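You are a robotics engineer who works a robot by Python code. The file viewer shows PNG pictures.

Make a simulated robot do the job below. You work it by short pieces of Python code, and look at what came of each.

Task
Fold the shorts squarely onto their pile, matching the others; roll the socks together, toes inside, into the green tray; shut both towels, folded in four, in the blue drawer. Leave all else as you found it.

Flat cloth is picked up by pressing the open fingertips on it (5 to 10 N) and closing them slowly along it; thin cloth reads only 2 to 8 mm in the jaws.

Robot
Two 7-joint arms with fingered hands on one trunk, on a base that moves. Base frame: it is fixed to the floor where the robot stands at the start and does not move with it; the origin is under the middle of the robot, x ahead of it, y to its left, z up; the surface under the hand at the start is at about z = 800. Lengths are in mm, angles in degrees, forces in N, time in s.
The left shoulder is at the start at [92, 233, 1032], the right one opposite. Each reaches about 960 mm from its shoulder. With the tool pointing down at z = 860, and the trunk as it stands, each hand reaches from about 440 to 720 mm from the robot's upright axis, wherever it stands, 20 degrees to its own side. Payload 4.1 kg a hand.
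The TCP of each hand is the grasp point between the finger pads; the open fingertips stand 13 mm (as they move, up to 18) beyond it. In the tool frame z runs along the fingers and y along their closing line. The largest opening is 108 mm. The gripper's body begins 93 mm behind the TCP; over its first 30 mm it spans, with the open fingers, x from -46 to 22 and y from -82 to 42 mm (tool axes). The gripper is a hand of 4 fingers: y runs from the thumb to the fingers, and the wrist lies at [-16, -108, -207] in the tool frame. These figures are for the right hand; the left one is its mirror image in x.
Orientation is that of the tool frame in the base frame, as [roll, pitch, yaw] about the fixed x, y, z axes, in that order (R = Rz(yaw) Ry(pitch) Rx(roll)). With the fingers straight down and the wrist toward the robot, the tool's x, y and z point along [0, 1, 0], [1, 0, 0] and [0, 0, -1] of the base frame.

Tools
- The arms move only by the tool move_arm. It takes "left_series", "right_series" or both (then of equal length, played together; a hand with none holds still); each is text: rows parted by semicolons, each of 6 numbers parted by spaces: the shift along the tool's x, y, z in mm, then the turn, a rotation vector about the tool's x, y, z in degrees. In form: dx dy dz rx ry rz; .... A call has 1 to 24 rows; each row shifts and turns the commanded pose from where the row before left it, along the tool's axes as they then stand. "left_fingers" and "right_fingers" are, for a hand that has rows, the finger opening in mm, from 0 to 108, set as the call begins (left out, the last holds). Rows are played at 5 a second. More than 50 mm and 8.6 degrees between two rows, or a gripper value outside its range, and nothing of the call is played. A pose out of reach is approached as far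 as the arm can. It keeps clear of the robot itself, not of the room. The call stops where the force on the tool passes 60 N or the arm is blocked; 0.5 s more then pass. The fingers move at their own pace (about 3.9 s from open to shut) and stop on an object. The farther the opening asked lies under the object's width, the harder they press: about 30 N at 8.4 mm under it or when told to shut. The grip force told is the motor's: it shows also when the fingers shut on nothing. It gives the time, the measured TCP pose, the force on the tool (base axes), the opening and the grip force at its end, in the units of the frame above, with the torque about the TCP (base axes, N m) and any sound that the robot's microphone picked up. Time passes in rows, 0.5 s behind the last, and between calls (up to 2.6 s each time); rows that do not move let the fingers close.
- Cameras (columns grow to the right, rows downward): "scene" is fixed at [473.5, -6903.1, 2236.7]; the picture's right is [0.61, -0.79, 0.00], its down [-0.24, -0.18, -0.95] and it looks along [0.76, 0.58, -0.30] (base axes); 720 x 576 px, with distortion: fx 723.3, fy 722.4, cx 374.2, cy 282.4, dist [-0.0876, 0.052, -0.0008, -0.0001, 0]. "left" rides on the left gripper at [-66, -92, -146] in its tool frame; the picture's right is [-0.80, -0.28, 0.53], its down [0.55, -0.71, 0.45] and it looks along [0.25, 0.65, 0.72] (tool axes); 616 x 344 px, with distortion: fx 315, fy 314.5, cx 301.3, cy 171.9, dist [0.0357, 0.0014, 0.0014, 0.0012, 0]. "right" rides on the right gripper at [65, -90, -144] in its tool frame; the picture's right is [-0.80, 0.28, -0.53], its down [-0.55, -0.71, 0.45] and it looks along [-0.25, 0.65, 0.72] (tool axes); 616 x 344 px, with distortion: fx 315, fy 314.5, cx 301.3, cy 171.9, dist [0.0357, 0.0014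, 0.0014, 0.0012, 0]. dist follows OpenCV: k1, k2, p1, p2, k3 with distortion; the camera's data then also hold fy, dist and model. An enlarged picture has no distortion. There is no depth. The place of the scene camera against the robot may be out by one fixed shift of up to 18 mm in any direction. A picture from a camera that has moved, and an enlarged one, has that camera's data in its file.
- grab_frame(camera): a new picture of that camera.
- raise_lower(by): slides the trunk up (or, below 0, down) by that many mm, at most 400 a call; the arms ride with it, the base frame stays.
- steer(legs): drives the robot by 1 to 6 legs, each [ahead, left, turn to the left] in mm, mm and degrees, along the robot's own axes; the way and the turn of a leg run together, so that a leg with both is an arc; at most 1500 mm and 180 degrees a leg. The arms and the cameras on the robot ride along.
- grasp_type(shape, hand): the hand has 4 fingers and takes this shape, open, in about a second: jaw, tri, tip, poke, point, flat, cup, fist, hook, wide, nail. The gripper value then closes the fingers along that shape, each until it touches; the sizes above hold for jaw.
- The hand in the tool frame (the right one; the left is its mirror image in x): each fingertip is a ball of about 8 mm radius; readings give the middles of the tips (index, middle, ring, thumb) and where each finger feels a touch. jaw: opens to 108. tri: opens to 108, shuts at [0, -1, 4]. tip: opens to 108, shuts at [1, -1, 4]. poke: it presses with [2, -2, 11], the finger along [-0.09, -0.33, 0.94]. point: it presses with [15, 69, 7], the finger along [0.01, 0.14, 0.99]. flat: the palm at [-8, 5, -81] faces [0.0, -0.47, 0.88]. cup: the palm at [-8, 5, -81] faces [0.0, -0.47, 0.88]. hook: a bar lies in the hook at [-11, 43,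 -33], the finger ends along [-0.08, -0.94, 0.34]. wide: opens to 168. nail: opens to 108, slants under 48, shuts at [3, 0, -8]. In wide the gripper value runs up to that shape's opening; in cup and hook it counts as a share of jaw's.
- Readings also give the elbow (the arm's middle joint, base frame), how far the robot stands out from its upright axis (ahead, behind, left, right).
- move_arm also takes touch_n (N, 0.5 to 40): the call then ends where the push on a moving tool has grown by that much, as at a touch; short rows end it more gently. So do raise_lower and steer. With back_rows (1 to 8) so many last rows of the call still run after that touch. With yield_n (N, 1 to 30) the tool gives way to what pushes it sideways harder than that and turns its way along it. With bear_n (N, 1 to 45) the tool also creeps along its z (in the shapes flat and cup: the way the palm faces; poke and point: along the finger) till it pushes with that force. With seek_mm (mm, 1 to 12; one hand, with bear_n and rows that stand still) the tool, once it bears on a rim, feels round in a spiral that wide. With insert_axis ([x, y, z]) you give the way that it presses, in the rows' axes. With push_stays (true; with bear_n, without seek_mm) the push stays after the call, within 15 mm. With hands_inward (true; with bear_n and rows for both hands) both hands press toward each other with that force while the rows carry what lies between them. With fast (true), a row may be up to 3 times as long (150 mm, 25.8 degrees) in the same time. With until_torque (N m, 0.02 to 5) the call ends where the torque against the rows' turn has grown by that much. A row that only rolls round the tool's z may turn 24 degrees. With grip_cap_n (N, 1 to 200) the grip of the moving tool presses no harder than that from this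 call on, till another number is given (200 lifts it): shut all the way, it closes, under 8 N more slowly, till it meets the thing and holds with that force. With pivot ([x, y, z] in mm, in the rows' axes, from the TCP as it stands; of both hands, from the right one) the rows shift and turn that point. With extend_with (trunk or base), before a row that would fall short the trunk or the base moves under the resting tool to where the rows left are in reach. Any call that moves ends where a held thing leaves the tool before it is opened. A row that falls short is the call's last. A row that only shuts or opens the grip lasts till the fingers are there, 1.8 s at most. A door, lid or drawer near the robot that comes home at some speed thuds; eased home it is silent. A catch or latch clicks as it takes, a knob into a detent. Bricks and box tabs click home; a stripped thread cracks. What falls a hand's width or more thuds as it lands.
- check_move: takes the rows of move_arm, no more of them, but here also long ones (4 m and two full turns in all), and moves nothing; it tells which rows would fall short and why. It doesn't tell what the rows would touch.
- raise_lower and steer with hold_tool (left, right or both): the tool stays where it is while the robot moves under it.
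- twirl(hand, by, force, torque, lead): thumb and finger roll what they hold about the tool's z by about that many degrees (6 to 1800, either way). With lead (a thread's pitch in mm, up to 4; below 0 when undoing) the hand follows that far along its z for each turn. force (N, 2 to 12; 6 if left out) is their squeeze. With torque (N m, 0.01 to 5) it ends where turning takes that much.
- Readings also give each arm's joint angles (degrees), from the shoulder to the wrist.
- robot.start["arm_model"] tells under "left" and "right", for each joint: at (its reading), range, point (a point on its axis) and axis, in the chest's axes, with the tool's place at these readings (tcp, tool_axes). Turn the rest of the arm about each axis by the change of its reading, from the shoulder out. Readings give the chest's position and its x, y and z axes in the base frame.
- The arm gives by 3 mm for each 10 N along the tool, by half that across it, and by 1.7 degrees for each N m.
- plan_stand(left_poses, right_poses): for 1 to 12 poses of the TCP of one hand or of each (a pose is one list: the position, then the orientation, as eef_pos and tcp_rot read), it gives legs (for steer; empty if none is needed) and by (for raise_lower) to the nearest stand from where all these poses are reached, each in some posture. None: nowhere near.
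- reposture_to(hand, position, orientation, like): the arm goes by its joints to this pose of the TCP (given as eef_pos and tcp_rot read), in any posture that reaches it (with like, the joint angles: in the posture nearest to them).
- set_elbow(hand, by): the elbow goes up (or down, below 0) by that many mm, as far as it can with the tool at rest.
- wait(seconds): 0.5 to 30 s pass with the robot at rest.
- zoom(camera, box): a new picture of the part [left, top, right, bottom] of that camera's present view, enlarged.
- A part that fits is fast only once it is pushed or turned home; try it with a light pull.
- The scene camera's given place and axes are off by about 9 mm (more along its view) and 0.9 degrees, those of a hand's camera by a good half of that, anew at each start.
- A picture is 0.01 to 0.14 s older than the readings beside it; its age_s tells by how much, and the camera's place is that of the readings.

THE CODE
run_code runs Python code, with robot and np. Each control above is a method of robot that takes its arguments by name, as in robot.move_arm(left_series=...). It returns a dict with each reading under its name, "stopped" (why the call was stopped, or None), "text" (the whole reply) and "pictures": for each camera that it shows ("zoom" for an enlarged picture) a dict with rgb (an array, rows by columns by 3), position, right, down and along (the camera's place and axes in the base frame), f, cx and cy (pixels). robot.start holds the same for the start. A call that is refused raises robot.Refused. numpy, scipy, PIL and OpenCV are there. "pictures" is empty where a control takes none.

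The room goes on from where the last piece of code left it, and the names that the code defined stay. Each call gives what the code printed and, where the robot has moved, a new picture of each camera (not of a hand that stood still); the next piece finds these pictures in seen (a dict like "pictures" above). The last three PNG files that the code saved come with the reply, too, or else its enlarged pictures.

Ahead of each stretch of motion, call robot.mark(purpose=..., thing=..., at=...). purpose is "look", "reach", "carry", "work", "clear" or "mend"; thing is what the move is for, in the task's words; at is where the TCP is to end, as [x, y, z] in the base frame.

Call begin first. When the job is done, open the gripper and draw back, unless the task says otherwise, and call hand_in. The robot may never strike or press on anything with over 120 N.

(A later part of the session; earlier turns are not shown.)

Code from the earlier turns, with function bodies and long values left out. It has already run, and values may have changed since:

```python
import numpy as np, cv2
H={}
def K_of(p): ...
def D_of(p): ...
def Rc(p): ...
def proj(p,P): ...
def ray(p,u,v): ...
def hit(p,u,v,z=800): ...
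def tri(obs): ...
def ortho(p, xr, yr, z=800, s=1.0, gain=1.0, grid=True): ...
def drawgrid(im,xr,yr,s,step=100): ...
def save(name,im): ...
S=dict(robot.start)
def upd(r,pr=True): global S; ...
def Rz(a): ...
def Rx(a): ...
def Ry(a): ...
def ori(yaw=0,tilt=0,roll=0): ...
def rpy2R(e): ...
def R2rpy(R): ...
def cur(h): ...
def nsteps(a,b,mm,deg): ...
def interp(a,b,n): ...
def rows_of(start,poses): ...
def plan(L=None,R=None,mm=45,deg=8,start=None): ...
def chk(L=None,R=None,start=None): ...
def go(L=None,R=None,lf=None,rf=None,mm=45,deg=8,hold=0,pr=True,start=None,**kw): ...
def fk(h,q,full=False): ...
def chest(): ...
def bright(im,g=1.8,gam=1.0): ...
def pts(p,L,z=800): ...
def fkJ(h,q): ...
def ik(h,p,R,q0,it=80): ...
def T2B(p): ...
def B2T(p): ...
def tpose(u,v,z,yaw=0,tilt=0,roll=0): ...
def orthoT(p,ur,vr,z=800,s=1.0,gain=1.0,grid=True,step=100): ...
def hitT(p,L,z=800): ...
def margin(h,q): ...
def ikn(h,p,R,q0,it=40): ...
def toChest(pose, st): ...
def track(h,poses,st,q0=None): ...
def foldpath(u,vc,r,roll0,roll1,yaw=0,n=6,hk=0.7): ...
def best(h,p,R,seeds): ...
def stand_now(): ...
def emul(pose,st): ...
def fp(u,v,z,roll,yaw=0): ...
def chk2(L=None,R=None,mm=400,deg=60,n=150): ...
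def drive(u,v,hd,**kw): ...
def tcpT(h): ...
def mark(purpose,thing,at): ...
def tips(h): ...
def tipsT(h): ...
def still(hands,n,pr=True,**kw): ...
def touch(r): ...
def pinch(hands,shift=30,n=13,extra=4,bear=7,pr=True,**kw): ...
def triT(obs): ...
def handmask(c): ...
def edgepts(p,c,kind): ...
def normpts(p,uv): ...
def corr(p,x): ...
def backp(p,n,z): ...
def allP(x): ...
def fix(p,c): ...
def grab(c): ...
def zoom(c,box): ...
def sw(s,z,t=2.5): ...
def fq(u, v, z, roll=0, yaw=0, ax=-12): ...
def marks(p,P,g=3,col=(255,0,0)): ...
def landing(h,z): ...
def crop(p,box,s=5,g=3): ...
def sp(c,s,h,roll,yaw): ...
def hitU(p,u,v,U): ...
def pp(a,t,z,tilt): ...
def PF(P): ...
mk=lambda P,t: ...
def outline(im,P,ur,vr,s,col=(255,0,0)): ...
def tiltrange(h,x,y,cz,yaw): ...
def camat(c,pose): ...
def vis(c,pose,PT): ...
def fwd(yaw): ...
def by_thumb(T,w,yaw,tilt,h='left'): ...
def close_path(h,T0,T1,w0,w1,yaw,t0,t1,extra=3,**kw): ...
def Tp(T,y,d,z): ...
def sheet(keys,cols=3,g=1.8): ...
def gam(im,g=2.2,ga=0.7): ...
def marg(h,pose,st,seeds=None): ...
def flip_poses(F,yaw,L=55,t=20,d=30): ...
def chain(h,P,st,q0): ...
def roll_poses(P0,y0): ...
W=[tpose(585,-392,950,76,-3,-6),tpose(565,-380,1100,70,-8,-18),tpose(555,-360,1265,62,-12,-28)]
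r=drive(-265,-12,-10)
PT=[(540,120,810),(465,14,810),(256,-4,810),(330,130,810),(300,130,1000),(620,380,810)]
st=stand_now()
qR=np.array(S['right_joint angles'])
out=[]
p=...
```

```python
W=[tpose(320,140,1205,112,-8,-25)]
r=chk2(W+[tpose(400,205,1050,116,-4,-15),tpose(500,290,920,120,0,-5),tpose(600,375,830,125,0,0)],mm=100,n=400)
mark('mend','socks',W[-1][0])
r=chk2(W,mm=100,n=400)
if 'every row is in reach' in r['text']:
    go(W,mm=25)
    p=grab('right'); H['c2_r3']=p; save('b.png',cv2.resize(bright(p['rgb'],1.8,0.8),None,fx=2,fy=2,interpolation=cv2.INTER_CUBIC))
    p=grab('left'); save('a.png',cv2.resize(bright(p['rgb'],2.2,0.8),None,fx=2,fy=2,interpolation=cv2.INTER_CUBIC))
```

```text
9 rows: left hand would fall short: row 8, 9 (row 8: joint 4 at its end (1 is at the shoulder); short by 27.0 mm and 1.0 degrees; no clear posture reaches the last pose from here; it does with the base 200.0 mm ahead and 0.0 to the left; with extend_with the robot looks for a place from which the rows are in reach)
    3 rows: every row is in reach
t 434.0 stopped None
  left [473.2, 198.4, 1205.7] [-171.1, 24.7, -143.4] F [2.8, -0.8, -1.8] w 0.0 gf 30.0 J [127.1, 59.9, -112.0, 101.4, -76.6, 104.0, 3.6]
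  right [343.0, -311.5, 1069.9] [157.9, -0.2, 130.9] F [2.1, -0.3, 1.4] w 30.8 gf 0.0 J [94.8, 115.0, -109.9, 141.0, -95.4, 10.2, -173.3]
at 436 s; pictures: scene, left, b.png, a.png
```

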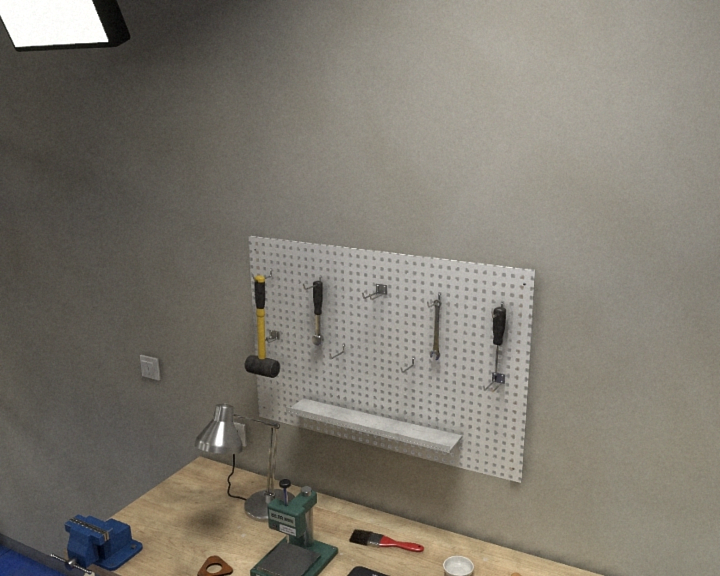

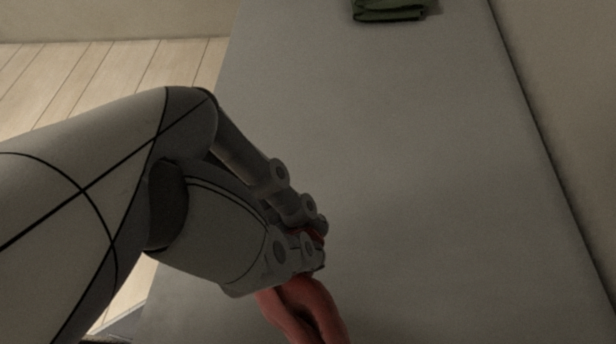

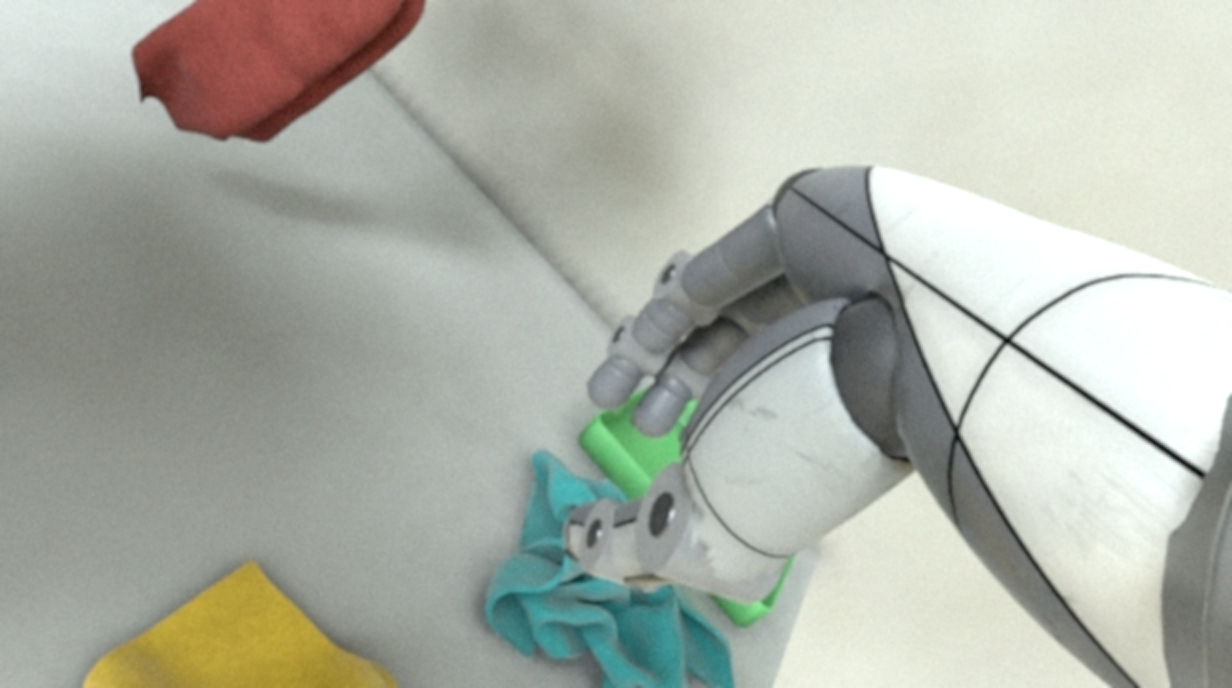

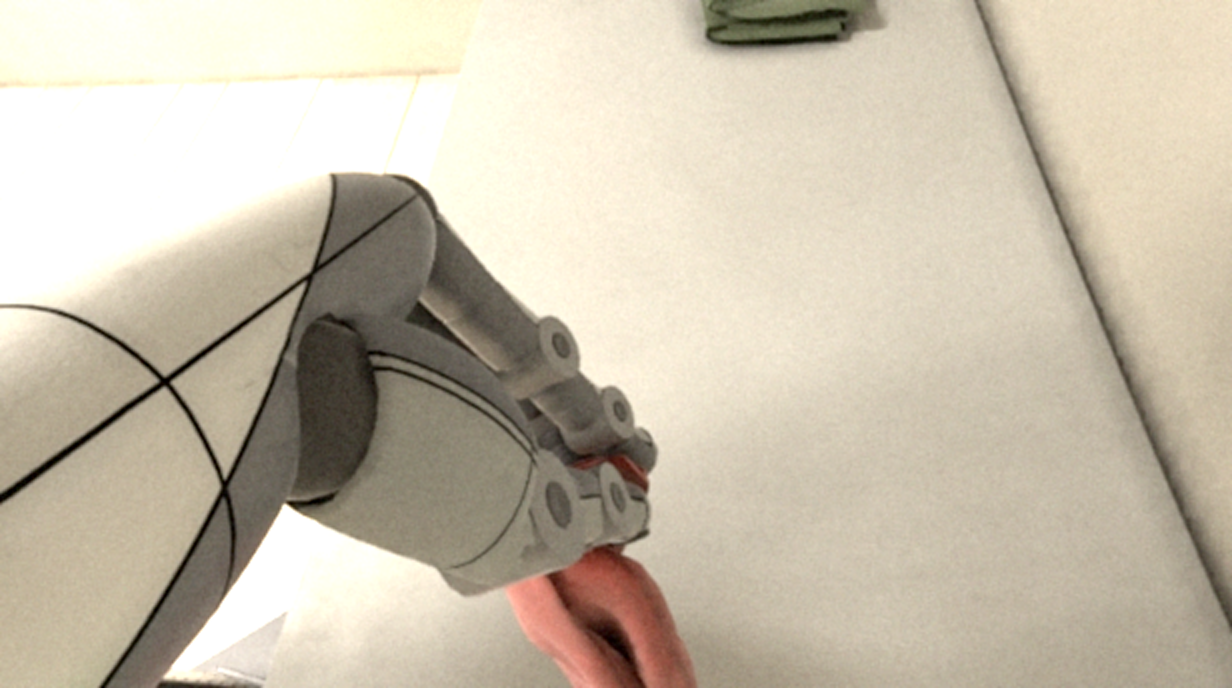

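```python
p=H['c2_r3']
def hitV(p,px,P0,ang):
    o=B2T(p['position']); out=[]
    n=np.array([*fwd(ang),0])
    for u,v in px:
        d=hitT(p,[(u,v)],800)[0]-o; t=((np.array([*P0,0])-o)@n)/(d@n); out.append(o+t*d)
    return np.array(out).round(0)
print(hitV(p,[(67,25),(71,50),(90,64),(112,69),(133,69),(211,5),(98,0)],(305,130),40))
z=zoom('right',[50,0,230,100]); save('a.png',bright(z['rgb'],2.0,0.8))
W=[tpose(345,160,1170,114,-6,-22),tpose(420,222,1045,116,-4,-18),tpose(500,290,920,118,0,-15),tpose(565,345,835,120,0,-12)]
r=chk2(W,mm=100,n=400)
```

```text
[[ 254.  191.  884.]
 [ 263.  180.  847.]
 [ 283.  156.  841.]
 [ 304.  131.  853.]
 [ 323.  109.  874.]
 [ 364.   60. 1048.]
 [ 271.  170.  950.]]
    7 rows: left hand would fall short: row 7 (row 7: joint 4 at its end (1 is at the shoulder); short by 21.0 mm and 1.0 degrees; the last pose is in reach with the trunk moved by -50.0 mm; with extend_with the robot looks for a place from which the rows are in reach)
at 436 s; pictures: scene, a.png
```

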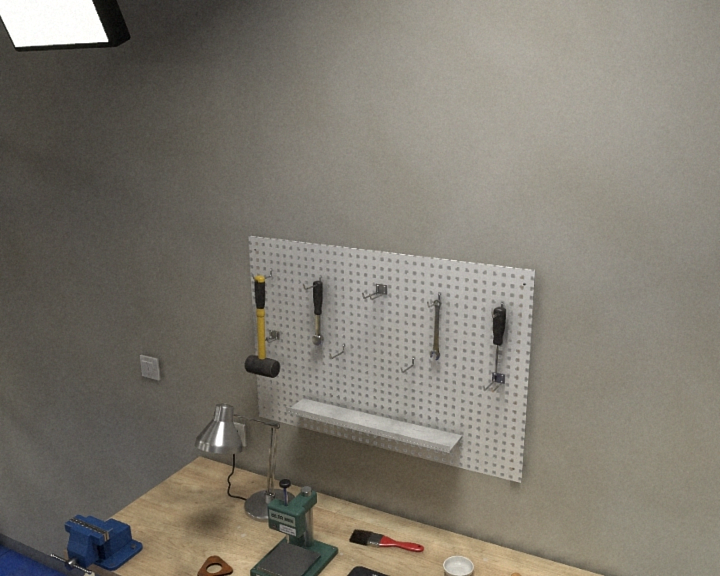

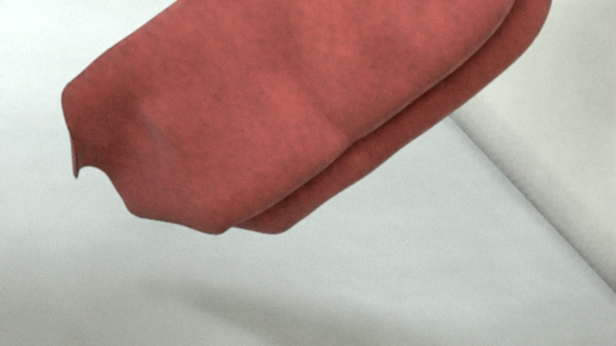

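```python
W=[tpose(255,92,1185,112,-6,-22),tpose(295,120,1140,113,-5,-20),tpose(395,190,1020,114,-4,-16),tpose(480,250,900,115,0,-10),tpose(540,292,826,116,0,-4)]
r=chk2(W,mm=100,n=400)
if 'every row is in reach' in r['text']:
    mark('mend','socks',W[-1][0])
    go(W,mm=[25,22,25,25,20])
    p=grab('right'); H['c2_r4']=p; save('b.png',orthoT(p,(150,700),(-50,450),z=803,s=1.6,gain=1.8,step=50))
    save('a.png',cv2.resize(bright(p['rgb'],1.8,0.8),None,fx=2,fy=2,interpolation=cv2.INTER_CUBIC))
```

```text
8 rows: left hand would fall short: row 8 (row 8: joint 3, 4 at its end (1 is at the shoulder); short by 10.0 mm and 1.0 degrees; another posture of the arm reaches the last pose; with extend_with the robot looks for a place from which the rows are in reach)
at 436 s; pictures: scene
```

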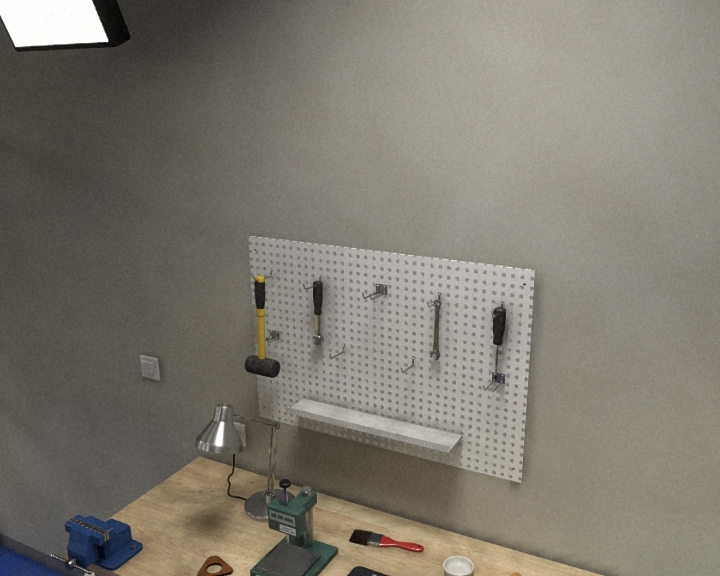

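```python
W=[tpose(250,88,1185,110,-6,-22),tpose(290,116,1140,110,-5,-20),tpose(390,186,1020,110,-2,-18),tpose(475,246,900,108,0,-16),tpose(532,287,832,106,3,-14)]
r=chk2(W,mm=100,n=400)
if 'every row is in reach' in r['text']:
    mark('mend','socks',W[-1][0])
    go(W,mm=[25,22,25,25,20])
    p=grab('right'); H['c2_r4']=p; save('b.png',orthoT(p,(150,700),(-50,450),z=803,s=1.6,gain=1.8,step=50))
    save('a.png',cv2.resize(bright(p['rgb'],1.8,0.8),None,fx=2,fy=2,interpolation=cv2.INTER_CUBIC))
```

```text
7 rows: every row is in reach
t 439.4 stopped None
  left [520.5, 244.4, 1037.0] [-177.3, 18.2, -147.9] F [1.7, -1.1, -1.1] w 0.0 gf 30.2 J [111.2, 53.6, -120.0, 93.0, -83.6, 91.4, -3.1]
  right [342.6, -311.5, 1070.0] [157.8, -0.1, 130.8] F [1.0, 0.4, 1.4] w 30.8 gf 0.1 J [94.8, 115.1, -109.9, 141.0, -95.3, 10.2, -173.4]
t 442.8 stopped None
  left [652.9, 384.4, 831.6] [176.9, 13.6, -153.5] F [-0.4, -0.7, -1.1] w 0.0 gf 30.4 J [82.2, 38.0, -120.6, 39.4, -89.6, 77.8, -38.0]
  right [343.4, -311.2, 1069.9] [157.9, -0.1, 130.8] F [2.5, 0.9, 0.7] w 30.8 gf 0.0 J [94.9, 115.2, -109.9, 141.1, -95.3, 10.3, -173.4]
at 443 s; pictures: scene, left, b.png, a.png
```

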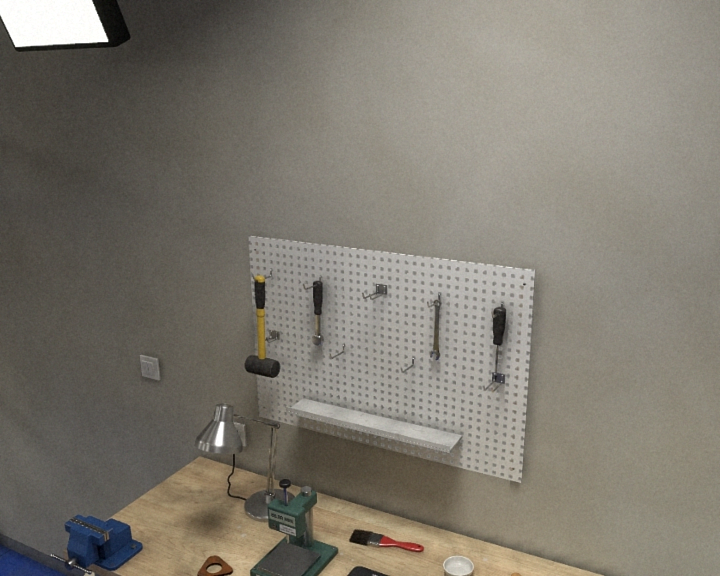

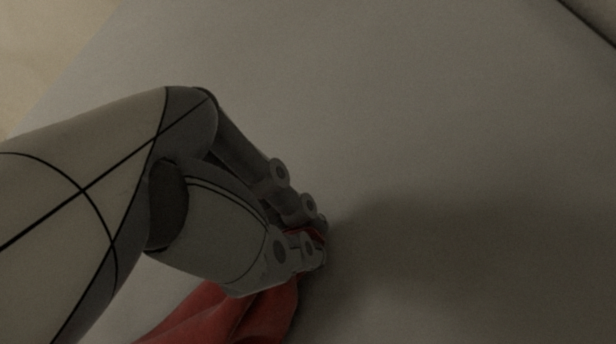

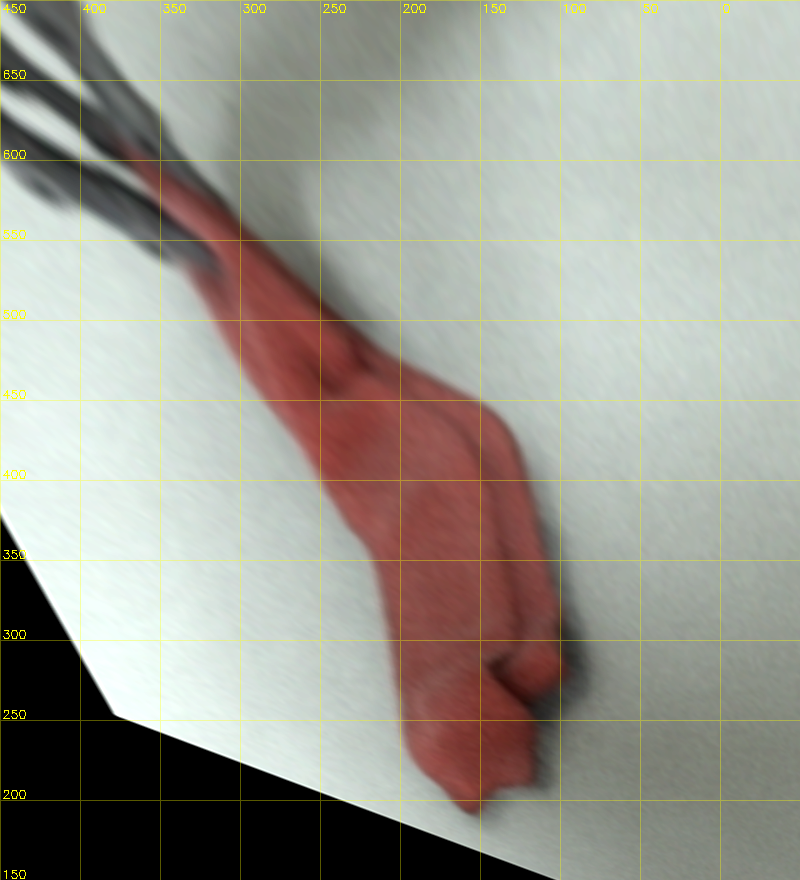

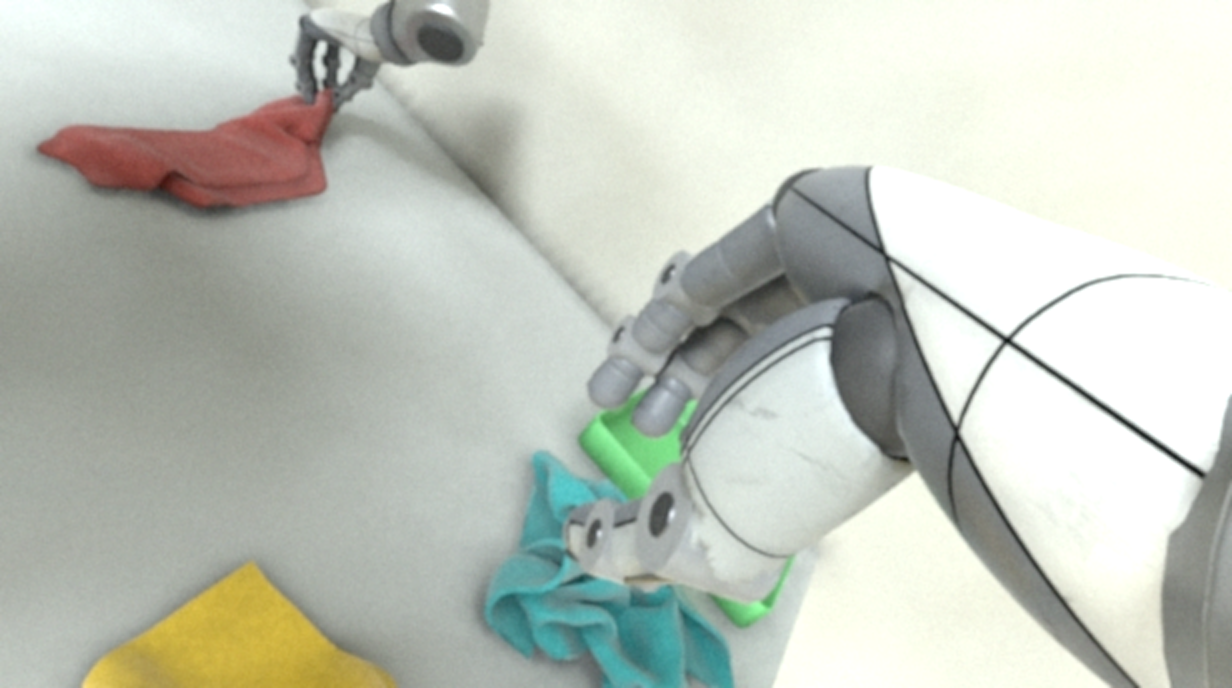

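```python
z=zoom('right',[10,45,130,115]); H['toe_z']=z; save('a.png',cv2.resize(bright(z['rgb'],2.2,0.8),None,fx=2,fy=2,interpolation=cv2.INTER_CUBIC))
```

```text
at 443 s; pictures: a.png
```

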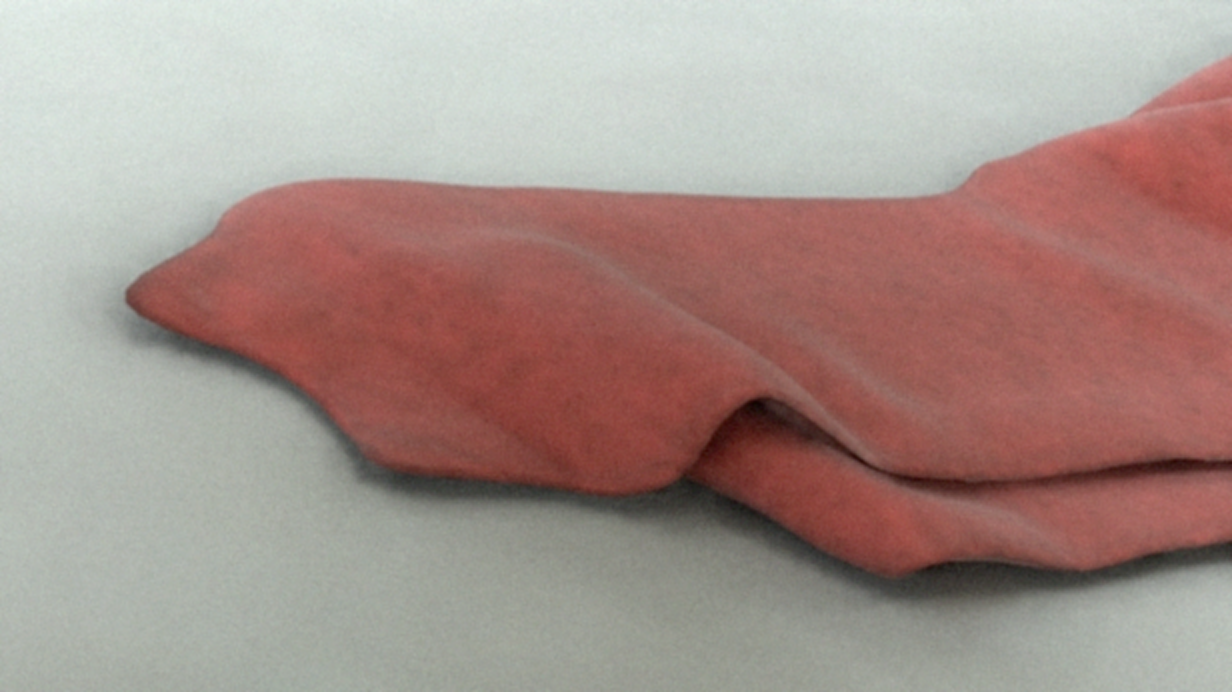

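```python
W=[tpose(535,290,845,104,3,-14),tpose(500,270,920,90,0,-10),tpose(330,180,930,30,-5,0),tpose(275,160,900,14,-5,0)]
r=chk2(W+[tpose(260,156,816,13),tpose(270,150,1150,20,-10)],mm=100,n=400)
if 'every row is in reach' in r['text']:
    mark('mend','socks',T2B([260,156,816]))
    go(W,lf=54,mm=[3,25,40,30])
    p=grab('left'); H['c2_l5']=p; save('b.png',orthoT(p,(150,620),(50,400),z=805,s=2,gain=2.2,step=50))
    q=grab('right'); H['c2_r5']=q; save('a.png',orthoT(q,(150,620),(50,400),z=805,s=2,gain=1.8,step=50))
```

```text
10 rows: every row is in reach
t 447.3 stopped None
  left [424.9, 209.2, 898.6] [-175.5, -0.2, 114.9] F [1.7, -2.7, -1.7] w 54.6 gf 0.0 J [103.4, 62.5, -124.6, 124.8, -129.9, 59.6, -57.7]
  right [343.1, -311.4, 1070.0] [157.8, -0.1, 130.8] F [2.3, 0.3, 1.1] w 30.8 gf 0.1 J [94.7, 115.1, -109.7, 140.9, -95.0, 10.3, -173.6]
at 447 s; pictures: scene, left, b.png, a.png
```

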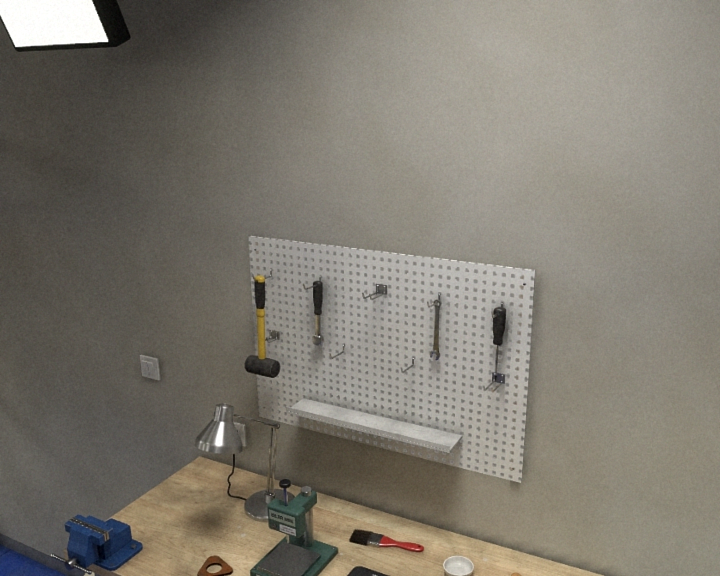

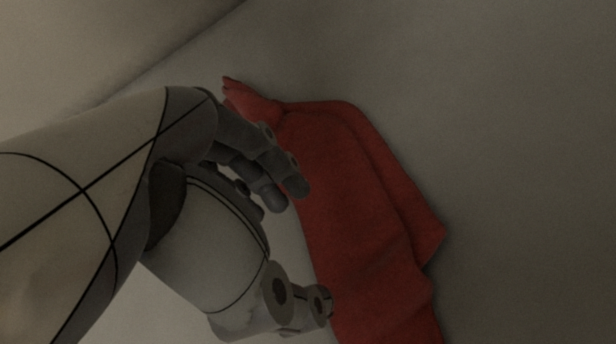

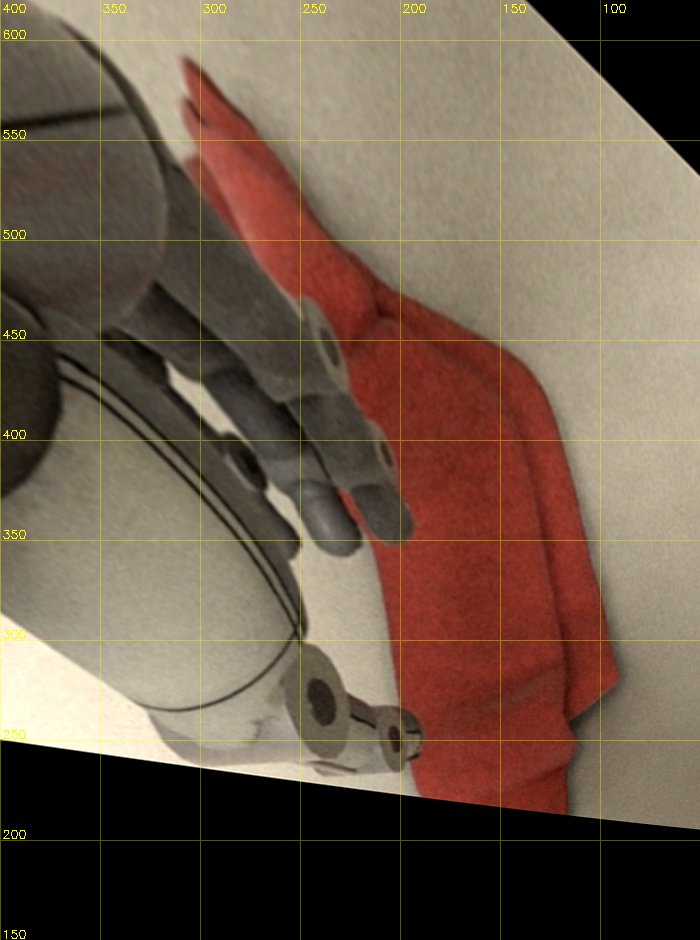

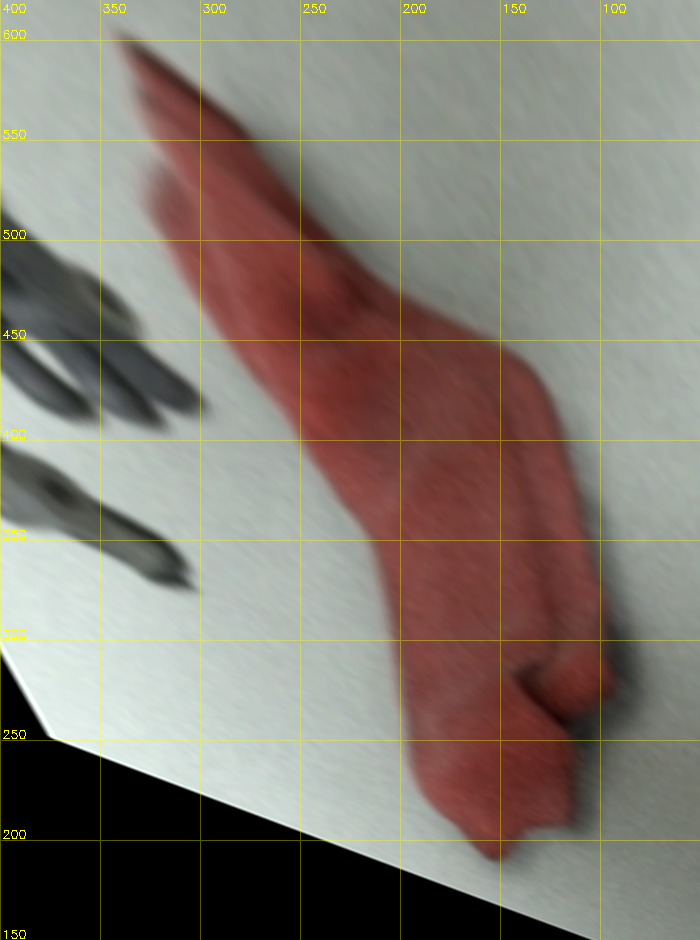

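```python
mark('mend','socks',T2B([261,149,817]))
go([tpose(262,149,850,11),tpose(261,149,821,11)],mm=[30,15],pr=False)
still(['left'],6,bear_n=7,pr=False); print(tipsT('left'),S['left_contact_force'])
pinch(['left'],shift=0,n=10,extra=4,bear=7)
c=tcpT('left'); print(c)
go([tpose(c[0]+8,c[1]+2,900,12)],mm=20)
z=zoom('right',[0,10,190,120]); save('a.png',cv2.resize(bright(z['rgb'],2.0,0.8),None,fx=2,fy=2,interpolation=cv2.INTER_CUBIC))
```

```text
[[296.5 146.8 811.5]
 [293.9 165.6 811.9]
 [289.7 183.1 815. ]
 [225.9 145.4 812.2]] [0.7, 1.0, 7.7]
t 456.0 stopped None
  left [413.7, 196.0, 815.7] [179.9, 0.2, 111.9] F [0.5, -1.2, 5.7] w 1.7 gf 29.6 J [89.8, 54.3, -122.0, 124.4, -147.4, 68.0, -46.2]
  right [342.8, -311.8, 1070.0] [157.8, -0.2, 130.8] F [0.4, 0.6, 1.0] w 30.8 gf 0.1 J [94.7, 115.0, -109.7, 140.9, -95.0, 10.2, -173.6]
[260.9 149.  815.7]
t 457.6 stopped None
  left [421.1, 200.0, 897.6] [180.0, 0.0, 112.9] F [2.8, -1.5, 0.6] w 0.3 gf 30.1 J [101.3, 61.0, -122.2, 128.8, -136.7, 66.1, -52.6]
  right [343.3, -311.3, 1069.9] [157.9, -0.2, 130.8] F [0.8, 0.4, 2.5] w 30.8 gf 0.1 J [94.7, 115.1, -109.7, 140.9, -94.8, 10.3, -173.7]
at 458 s; pictures: scene, left, a.png
```

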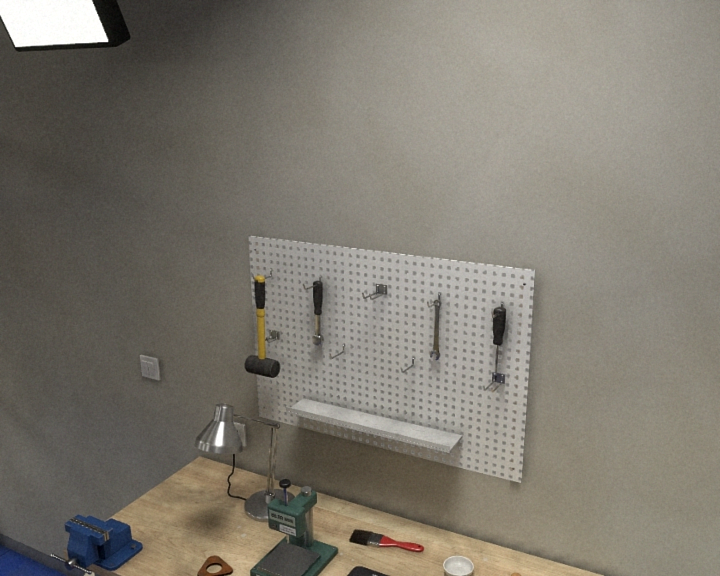

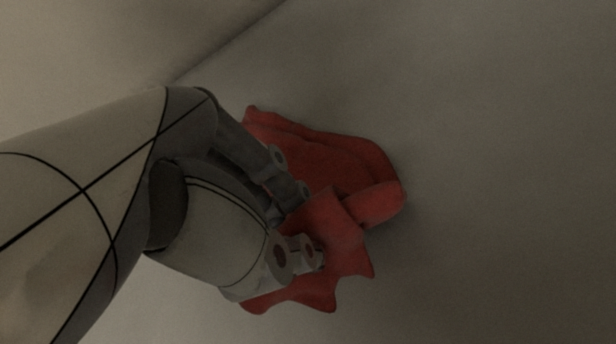

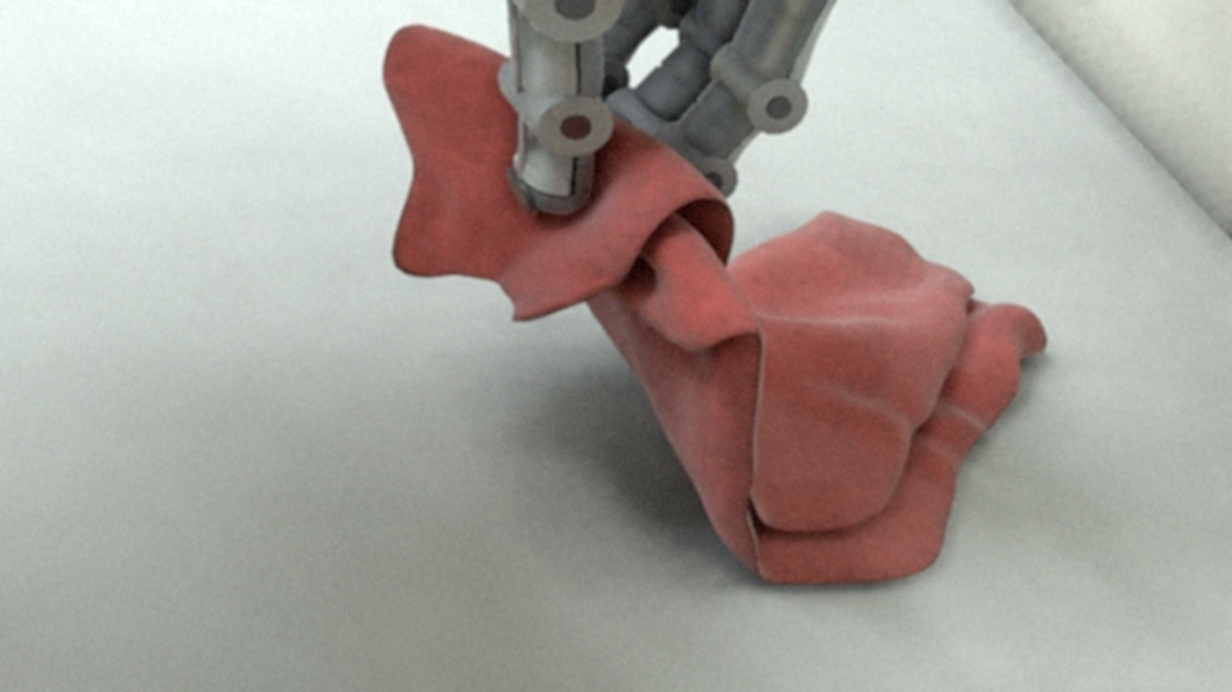

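```python
st=stand_now(); qL=np.array(S['left_joint angles'])
for y0 in (55,62,70):
  for P0 in [(520,120),(540,160),(500,160),(560,100),(520,200)]:
    m=chain('left',roll_poses(P0,y0),st,np.array([85,45,-110,60,-90,70,-80.])); print(y0,P0,m.reshape(4,5).min(1).round(0))
W=[tpose(315,165,1000,18,-5),tpose(320,110,1130,26,-8),tpose(280,0,1150,34,-5)]
r=chk2(W+[tpose(310,20,1090,36,5),tpose(420,85,950,48,28),tpose(520,135,840,60,42)],mm=100,n=400)
```

```text
55 (520, 120) [15. 12.  8.  1.]
55 (540, 160) [17. 14.  8. -7.]
55 (500, 160) [  14.   11.    6. -217.]
55 (560, 100) [ 6. 16. 12.  4.]
55 (520, 200) [  16.   12.    4. -228.]
62 (520, 120) [15. 12. 10.  5.]
62 (540, 160) [17. 14. 10.  4.]
62 (500, 160) [12. 11.  8.  3.]
62 (560, 100) [-14.  16.  13.   6.]
62 (520, 200) [15. 12.  8.  2.]
70 (520, 120) [-13.  12.  11.   7.]
70 (540, 160) [-12.  14.  12.   7.]
70 (500, 160) [12. 10. 10.  7.]
70 (560, 100) [-42.  -4.  14.   9.]
70 (520, 200) [14. 12. 10.  6.]
    11 rows: every row is in reach
at 458 s; pictures: scene
```

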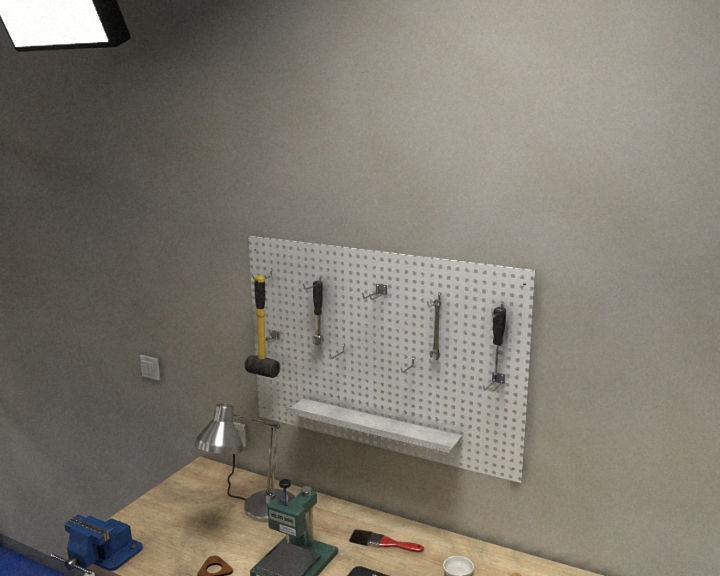

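```python
W=[tpose(315,165,1000,18,-5),tpose(315,110,1135,26,-8),tpose(270,-10,1150,36,-5)]
mark('mend','socks',W[-1][0])
go(W,mm=28)
p=grab('right'); H['c2_r6']=p; save('b.png',cv2.resize(bright(p['rgb'],1.8,0.8),None,fx=2,fy=2,interpolation=cv2.INTER_CUBIC))
p=grab('left'); H['c2_l6']=p; save('a.png',cv2.resize(bright(p['rgb'],2.2,0.8),None,fx=2,fy=2,interpolation=cv2.INTER_CUBIC))
```

```text
t 461.5 stopped None
  left [454.1, 42.2, 1149.6] [-174.6, -0.3, 137.1] F [1.5, 0.3, -2.2] w 0.3 gf 29.3 J [131.7, 48.1, -113.7, 107.0, -78.8, 79.0, -61.1]
  right [342.8, -311.4, 1070.3] [157.9, -0.1, 130.8] F [1.2, 0.2, 1.7] w 30.8 gf 0.1 J [94.8, 115.0, -109.6, 141.0, -95.4, 10.4, -173.0]
at 463 s; pictures: scene, left, b.png, a.png
```

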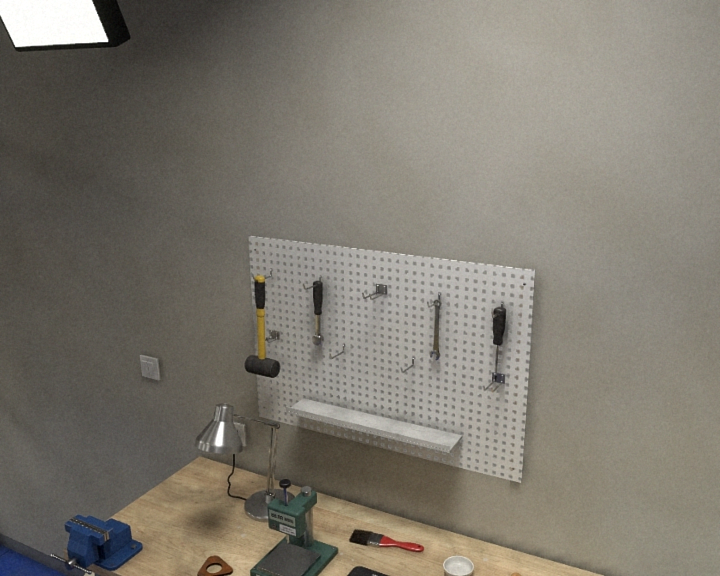

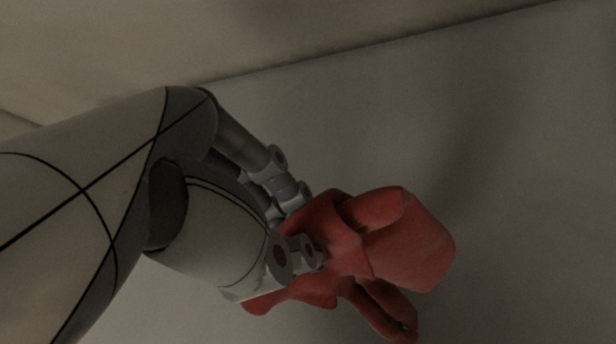

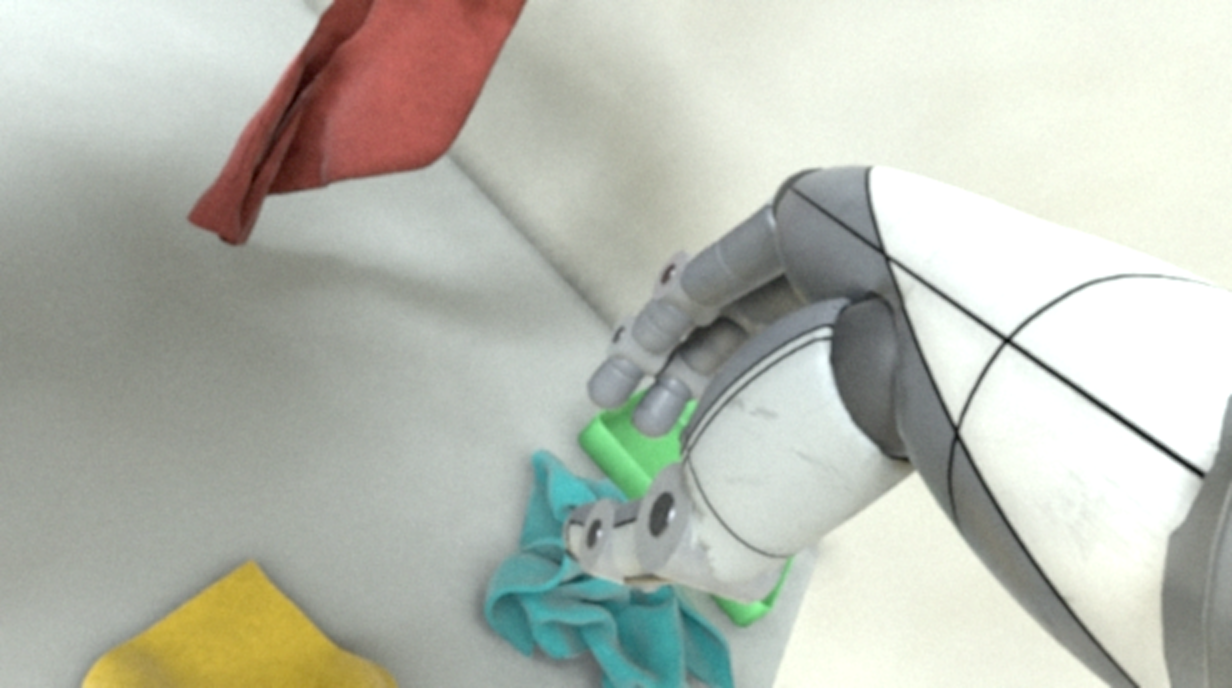

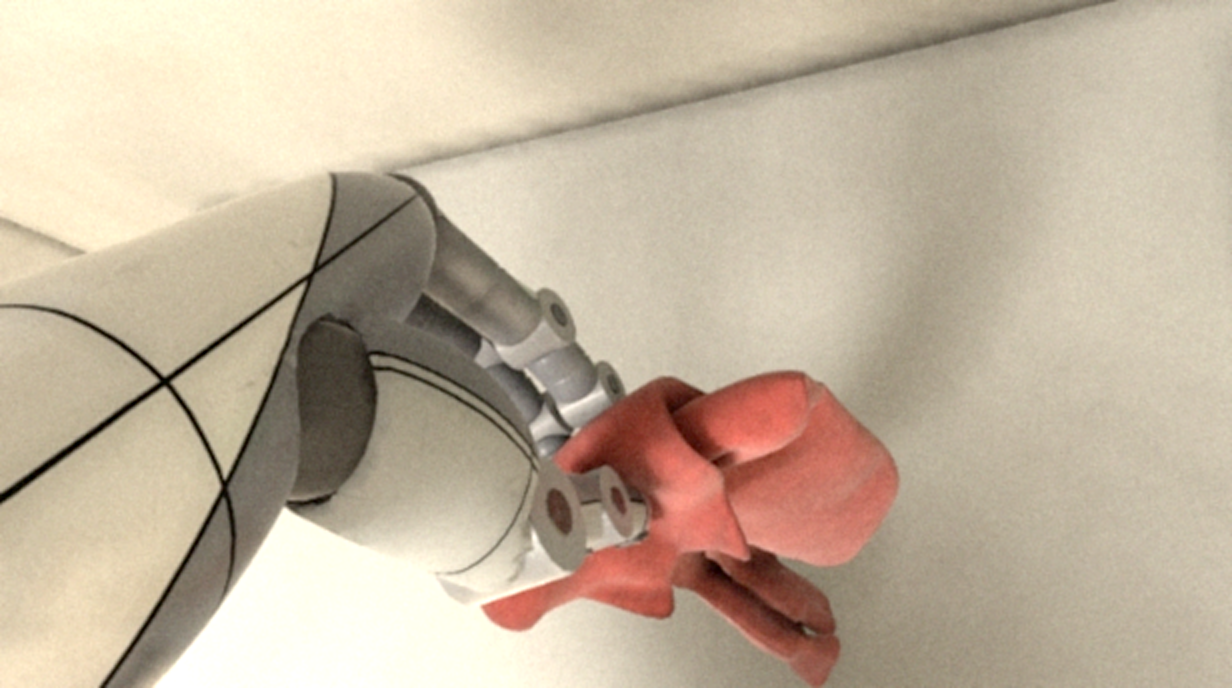

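```python
z=zoom('right',[70,0,280,130]); H['hang_zr']=z; save('a.png',cv2.resize(bright(z['rgb'],2.2,0.7),None,fx=2,fy=2,interpolation=cv2.INTER_CUBIC))
z2=zoom('left',[300,170,500,344]); H['hang_zl']=z2; save('b.png',cv2.resize(bright(z2['rgb'],2.6,0.8),None,fx=2,fy=2,interpolation=cv2.INTER_CUBIC))
print(hitV(H['c2_r6'],[(94,110),(118,122),(134,98),(217,82),(262,0),(160,0)],(270,-10),36))
```

```text
[[ 233.   41.  834.]
 [ 254.   12.  835.]
 [ 258.    7.  888.]
 [ 311.  -66.  985.]
 [ 309.  -63. 1117.]
 [ 246.   23. 1037.]]
at 466 s; pictures: a.png, b.png
```

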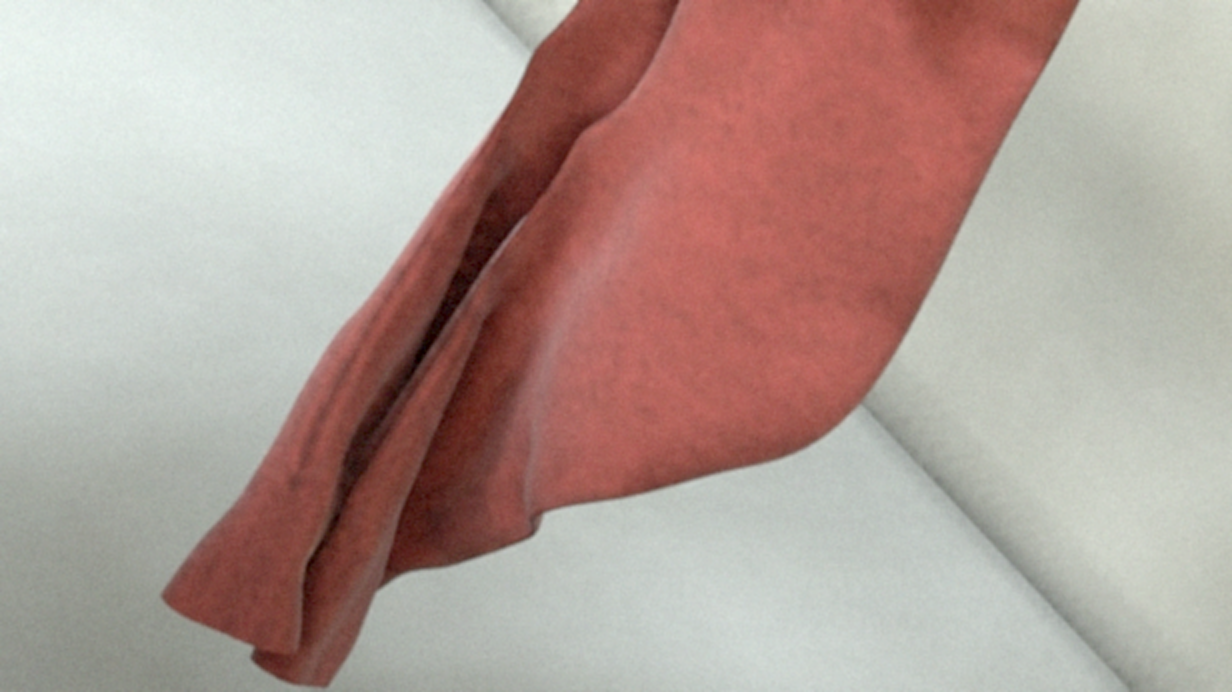

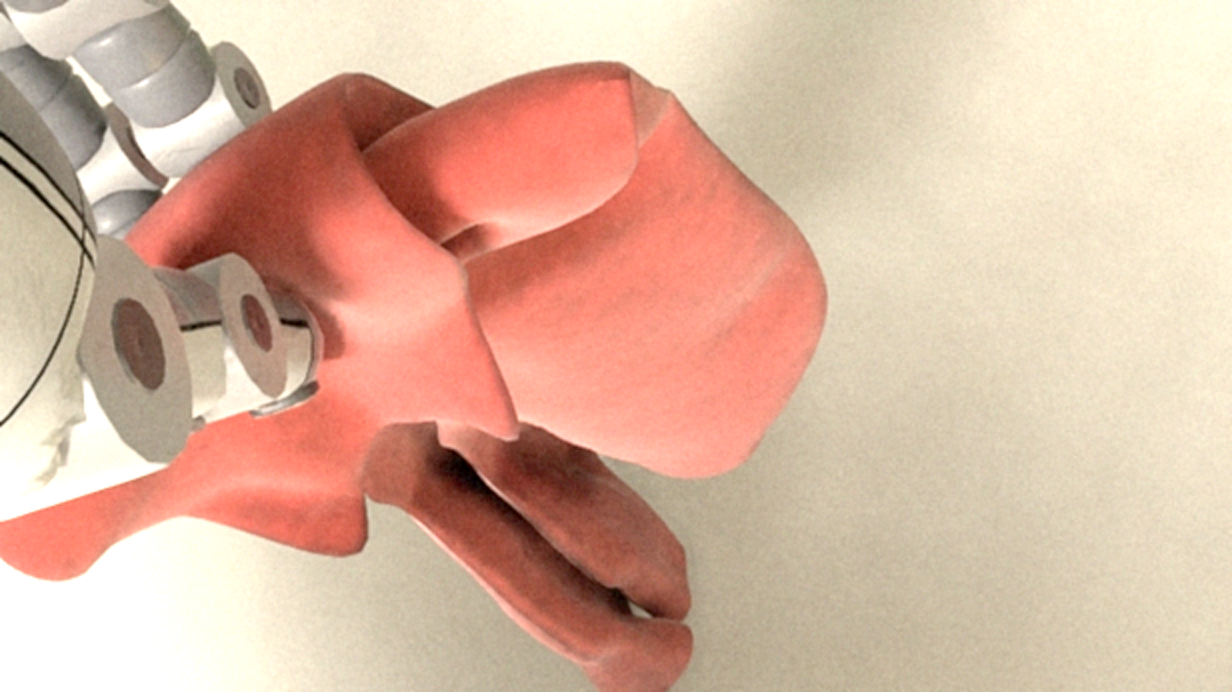

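```python
W=[tpose(285,-10,1128,36,-3),tpose(350,-35,1075,36,4),tpose(430,-30,985,42,16)]
r=chk2(W,mm=100,n=400)
mark('mend','socks',W[-1][0])
go(W,mm=18)
z=zoom('right',[60,0,290,175]); save('a.png',cv2.resize(bright(z['rgb'],2.0,0.8),None,fx=2,fy=2,interpolation=cv2.INTER_CUBIC))
q=grab('right'); save('b.png',orthoT(q,(150,620),(-150,250),z=805,s=1.6,gain=1.8,step=50))
```

```text
4 rows: every row is in reach
t 469.1 stopped None
  left [614.7, 52.5, 985.7] [163.7, 0.2, 143.2] F [1.2, 0.3, -2.0] w 0.0 gf 29.8 J [114.4, 21.9, -125.2, 79.6, -98.3, 78.0, -49.5]
  right [342.8, -312.2, 1070.2] [157.8, -0.1, 130.8] F [1.2, 0.7, 1.6] w 30.8 gf 0.0 J [94.8, 115.2, -109.6, 141.1, -95.2, 10.5, -173.3]
at 470 s; pictures: scene, left, a.png, b.png
```

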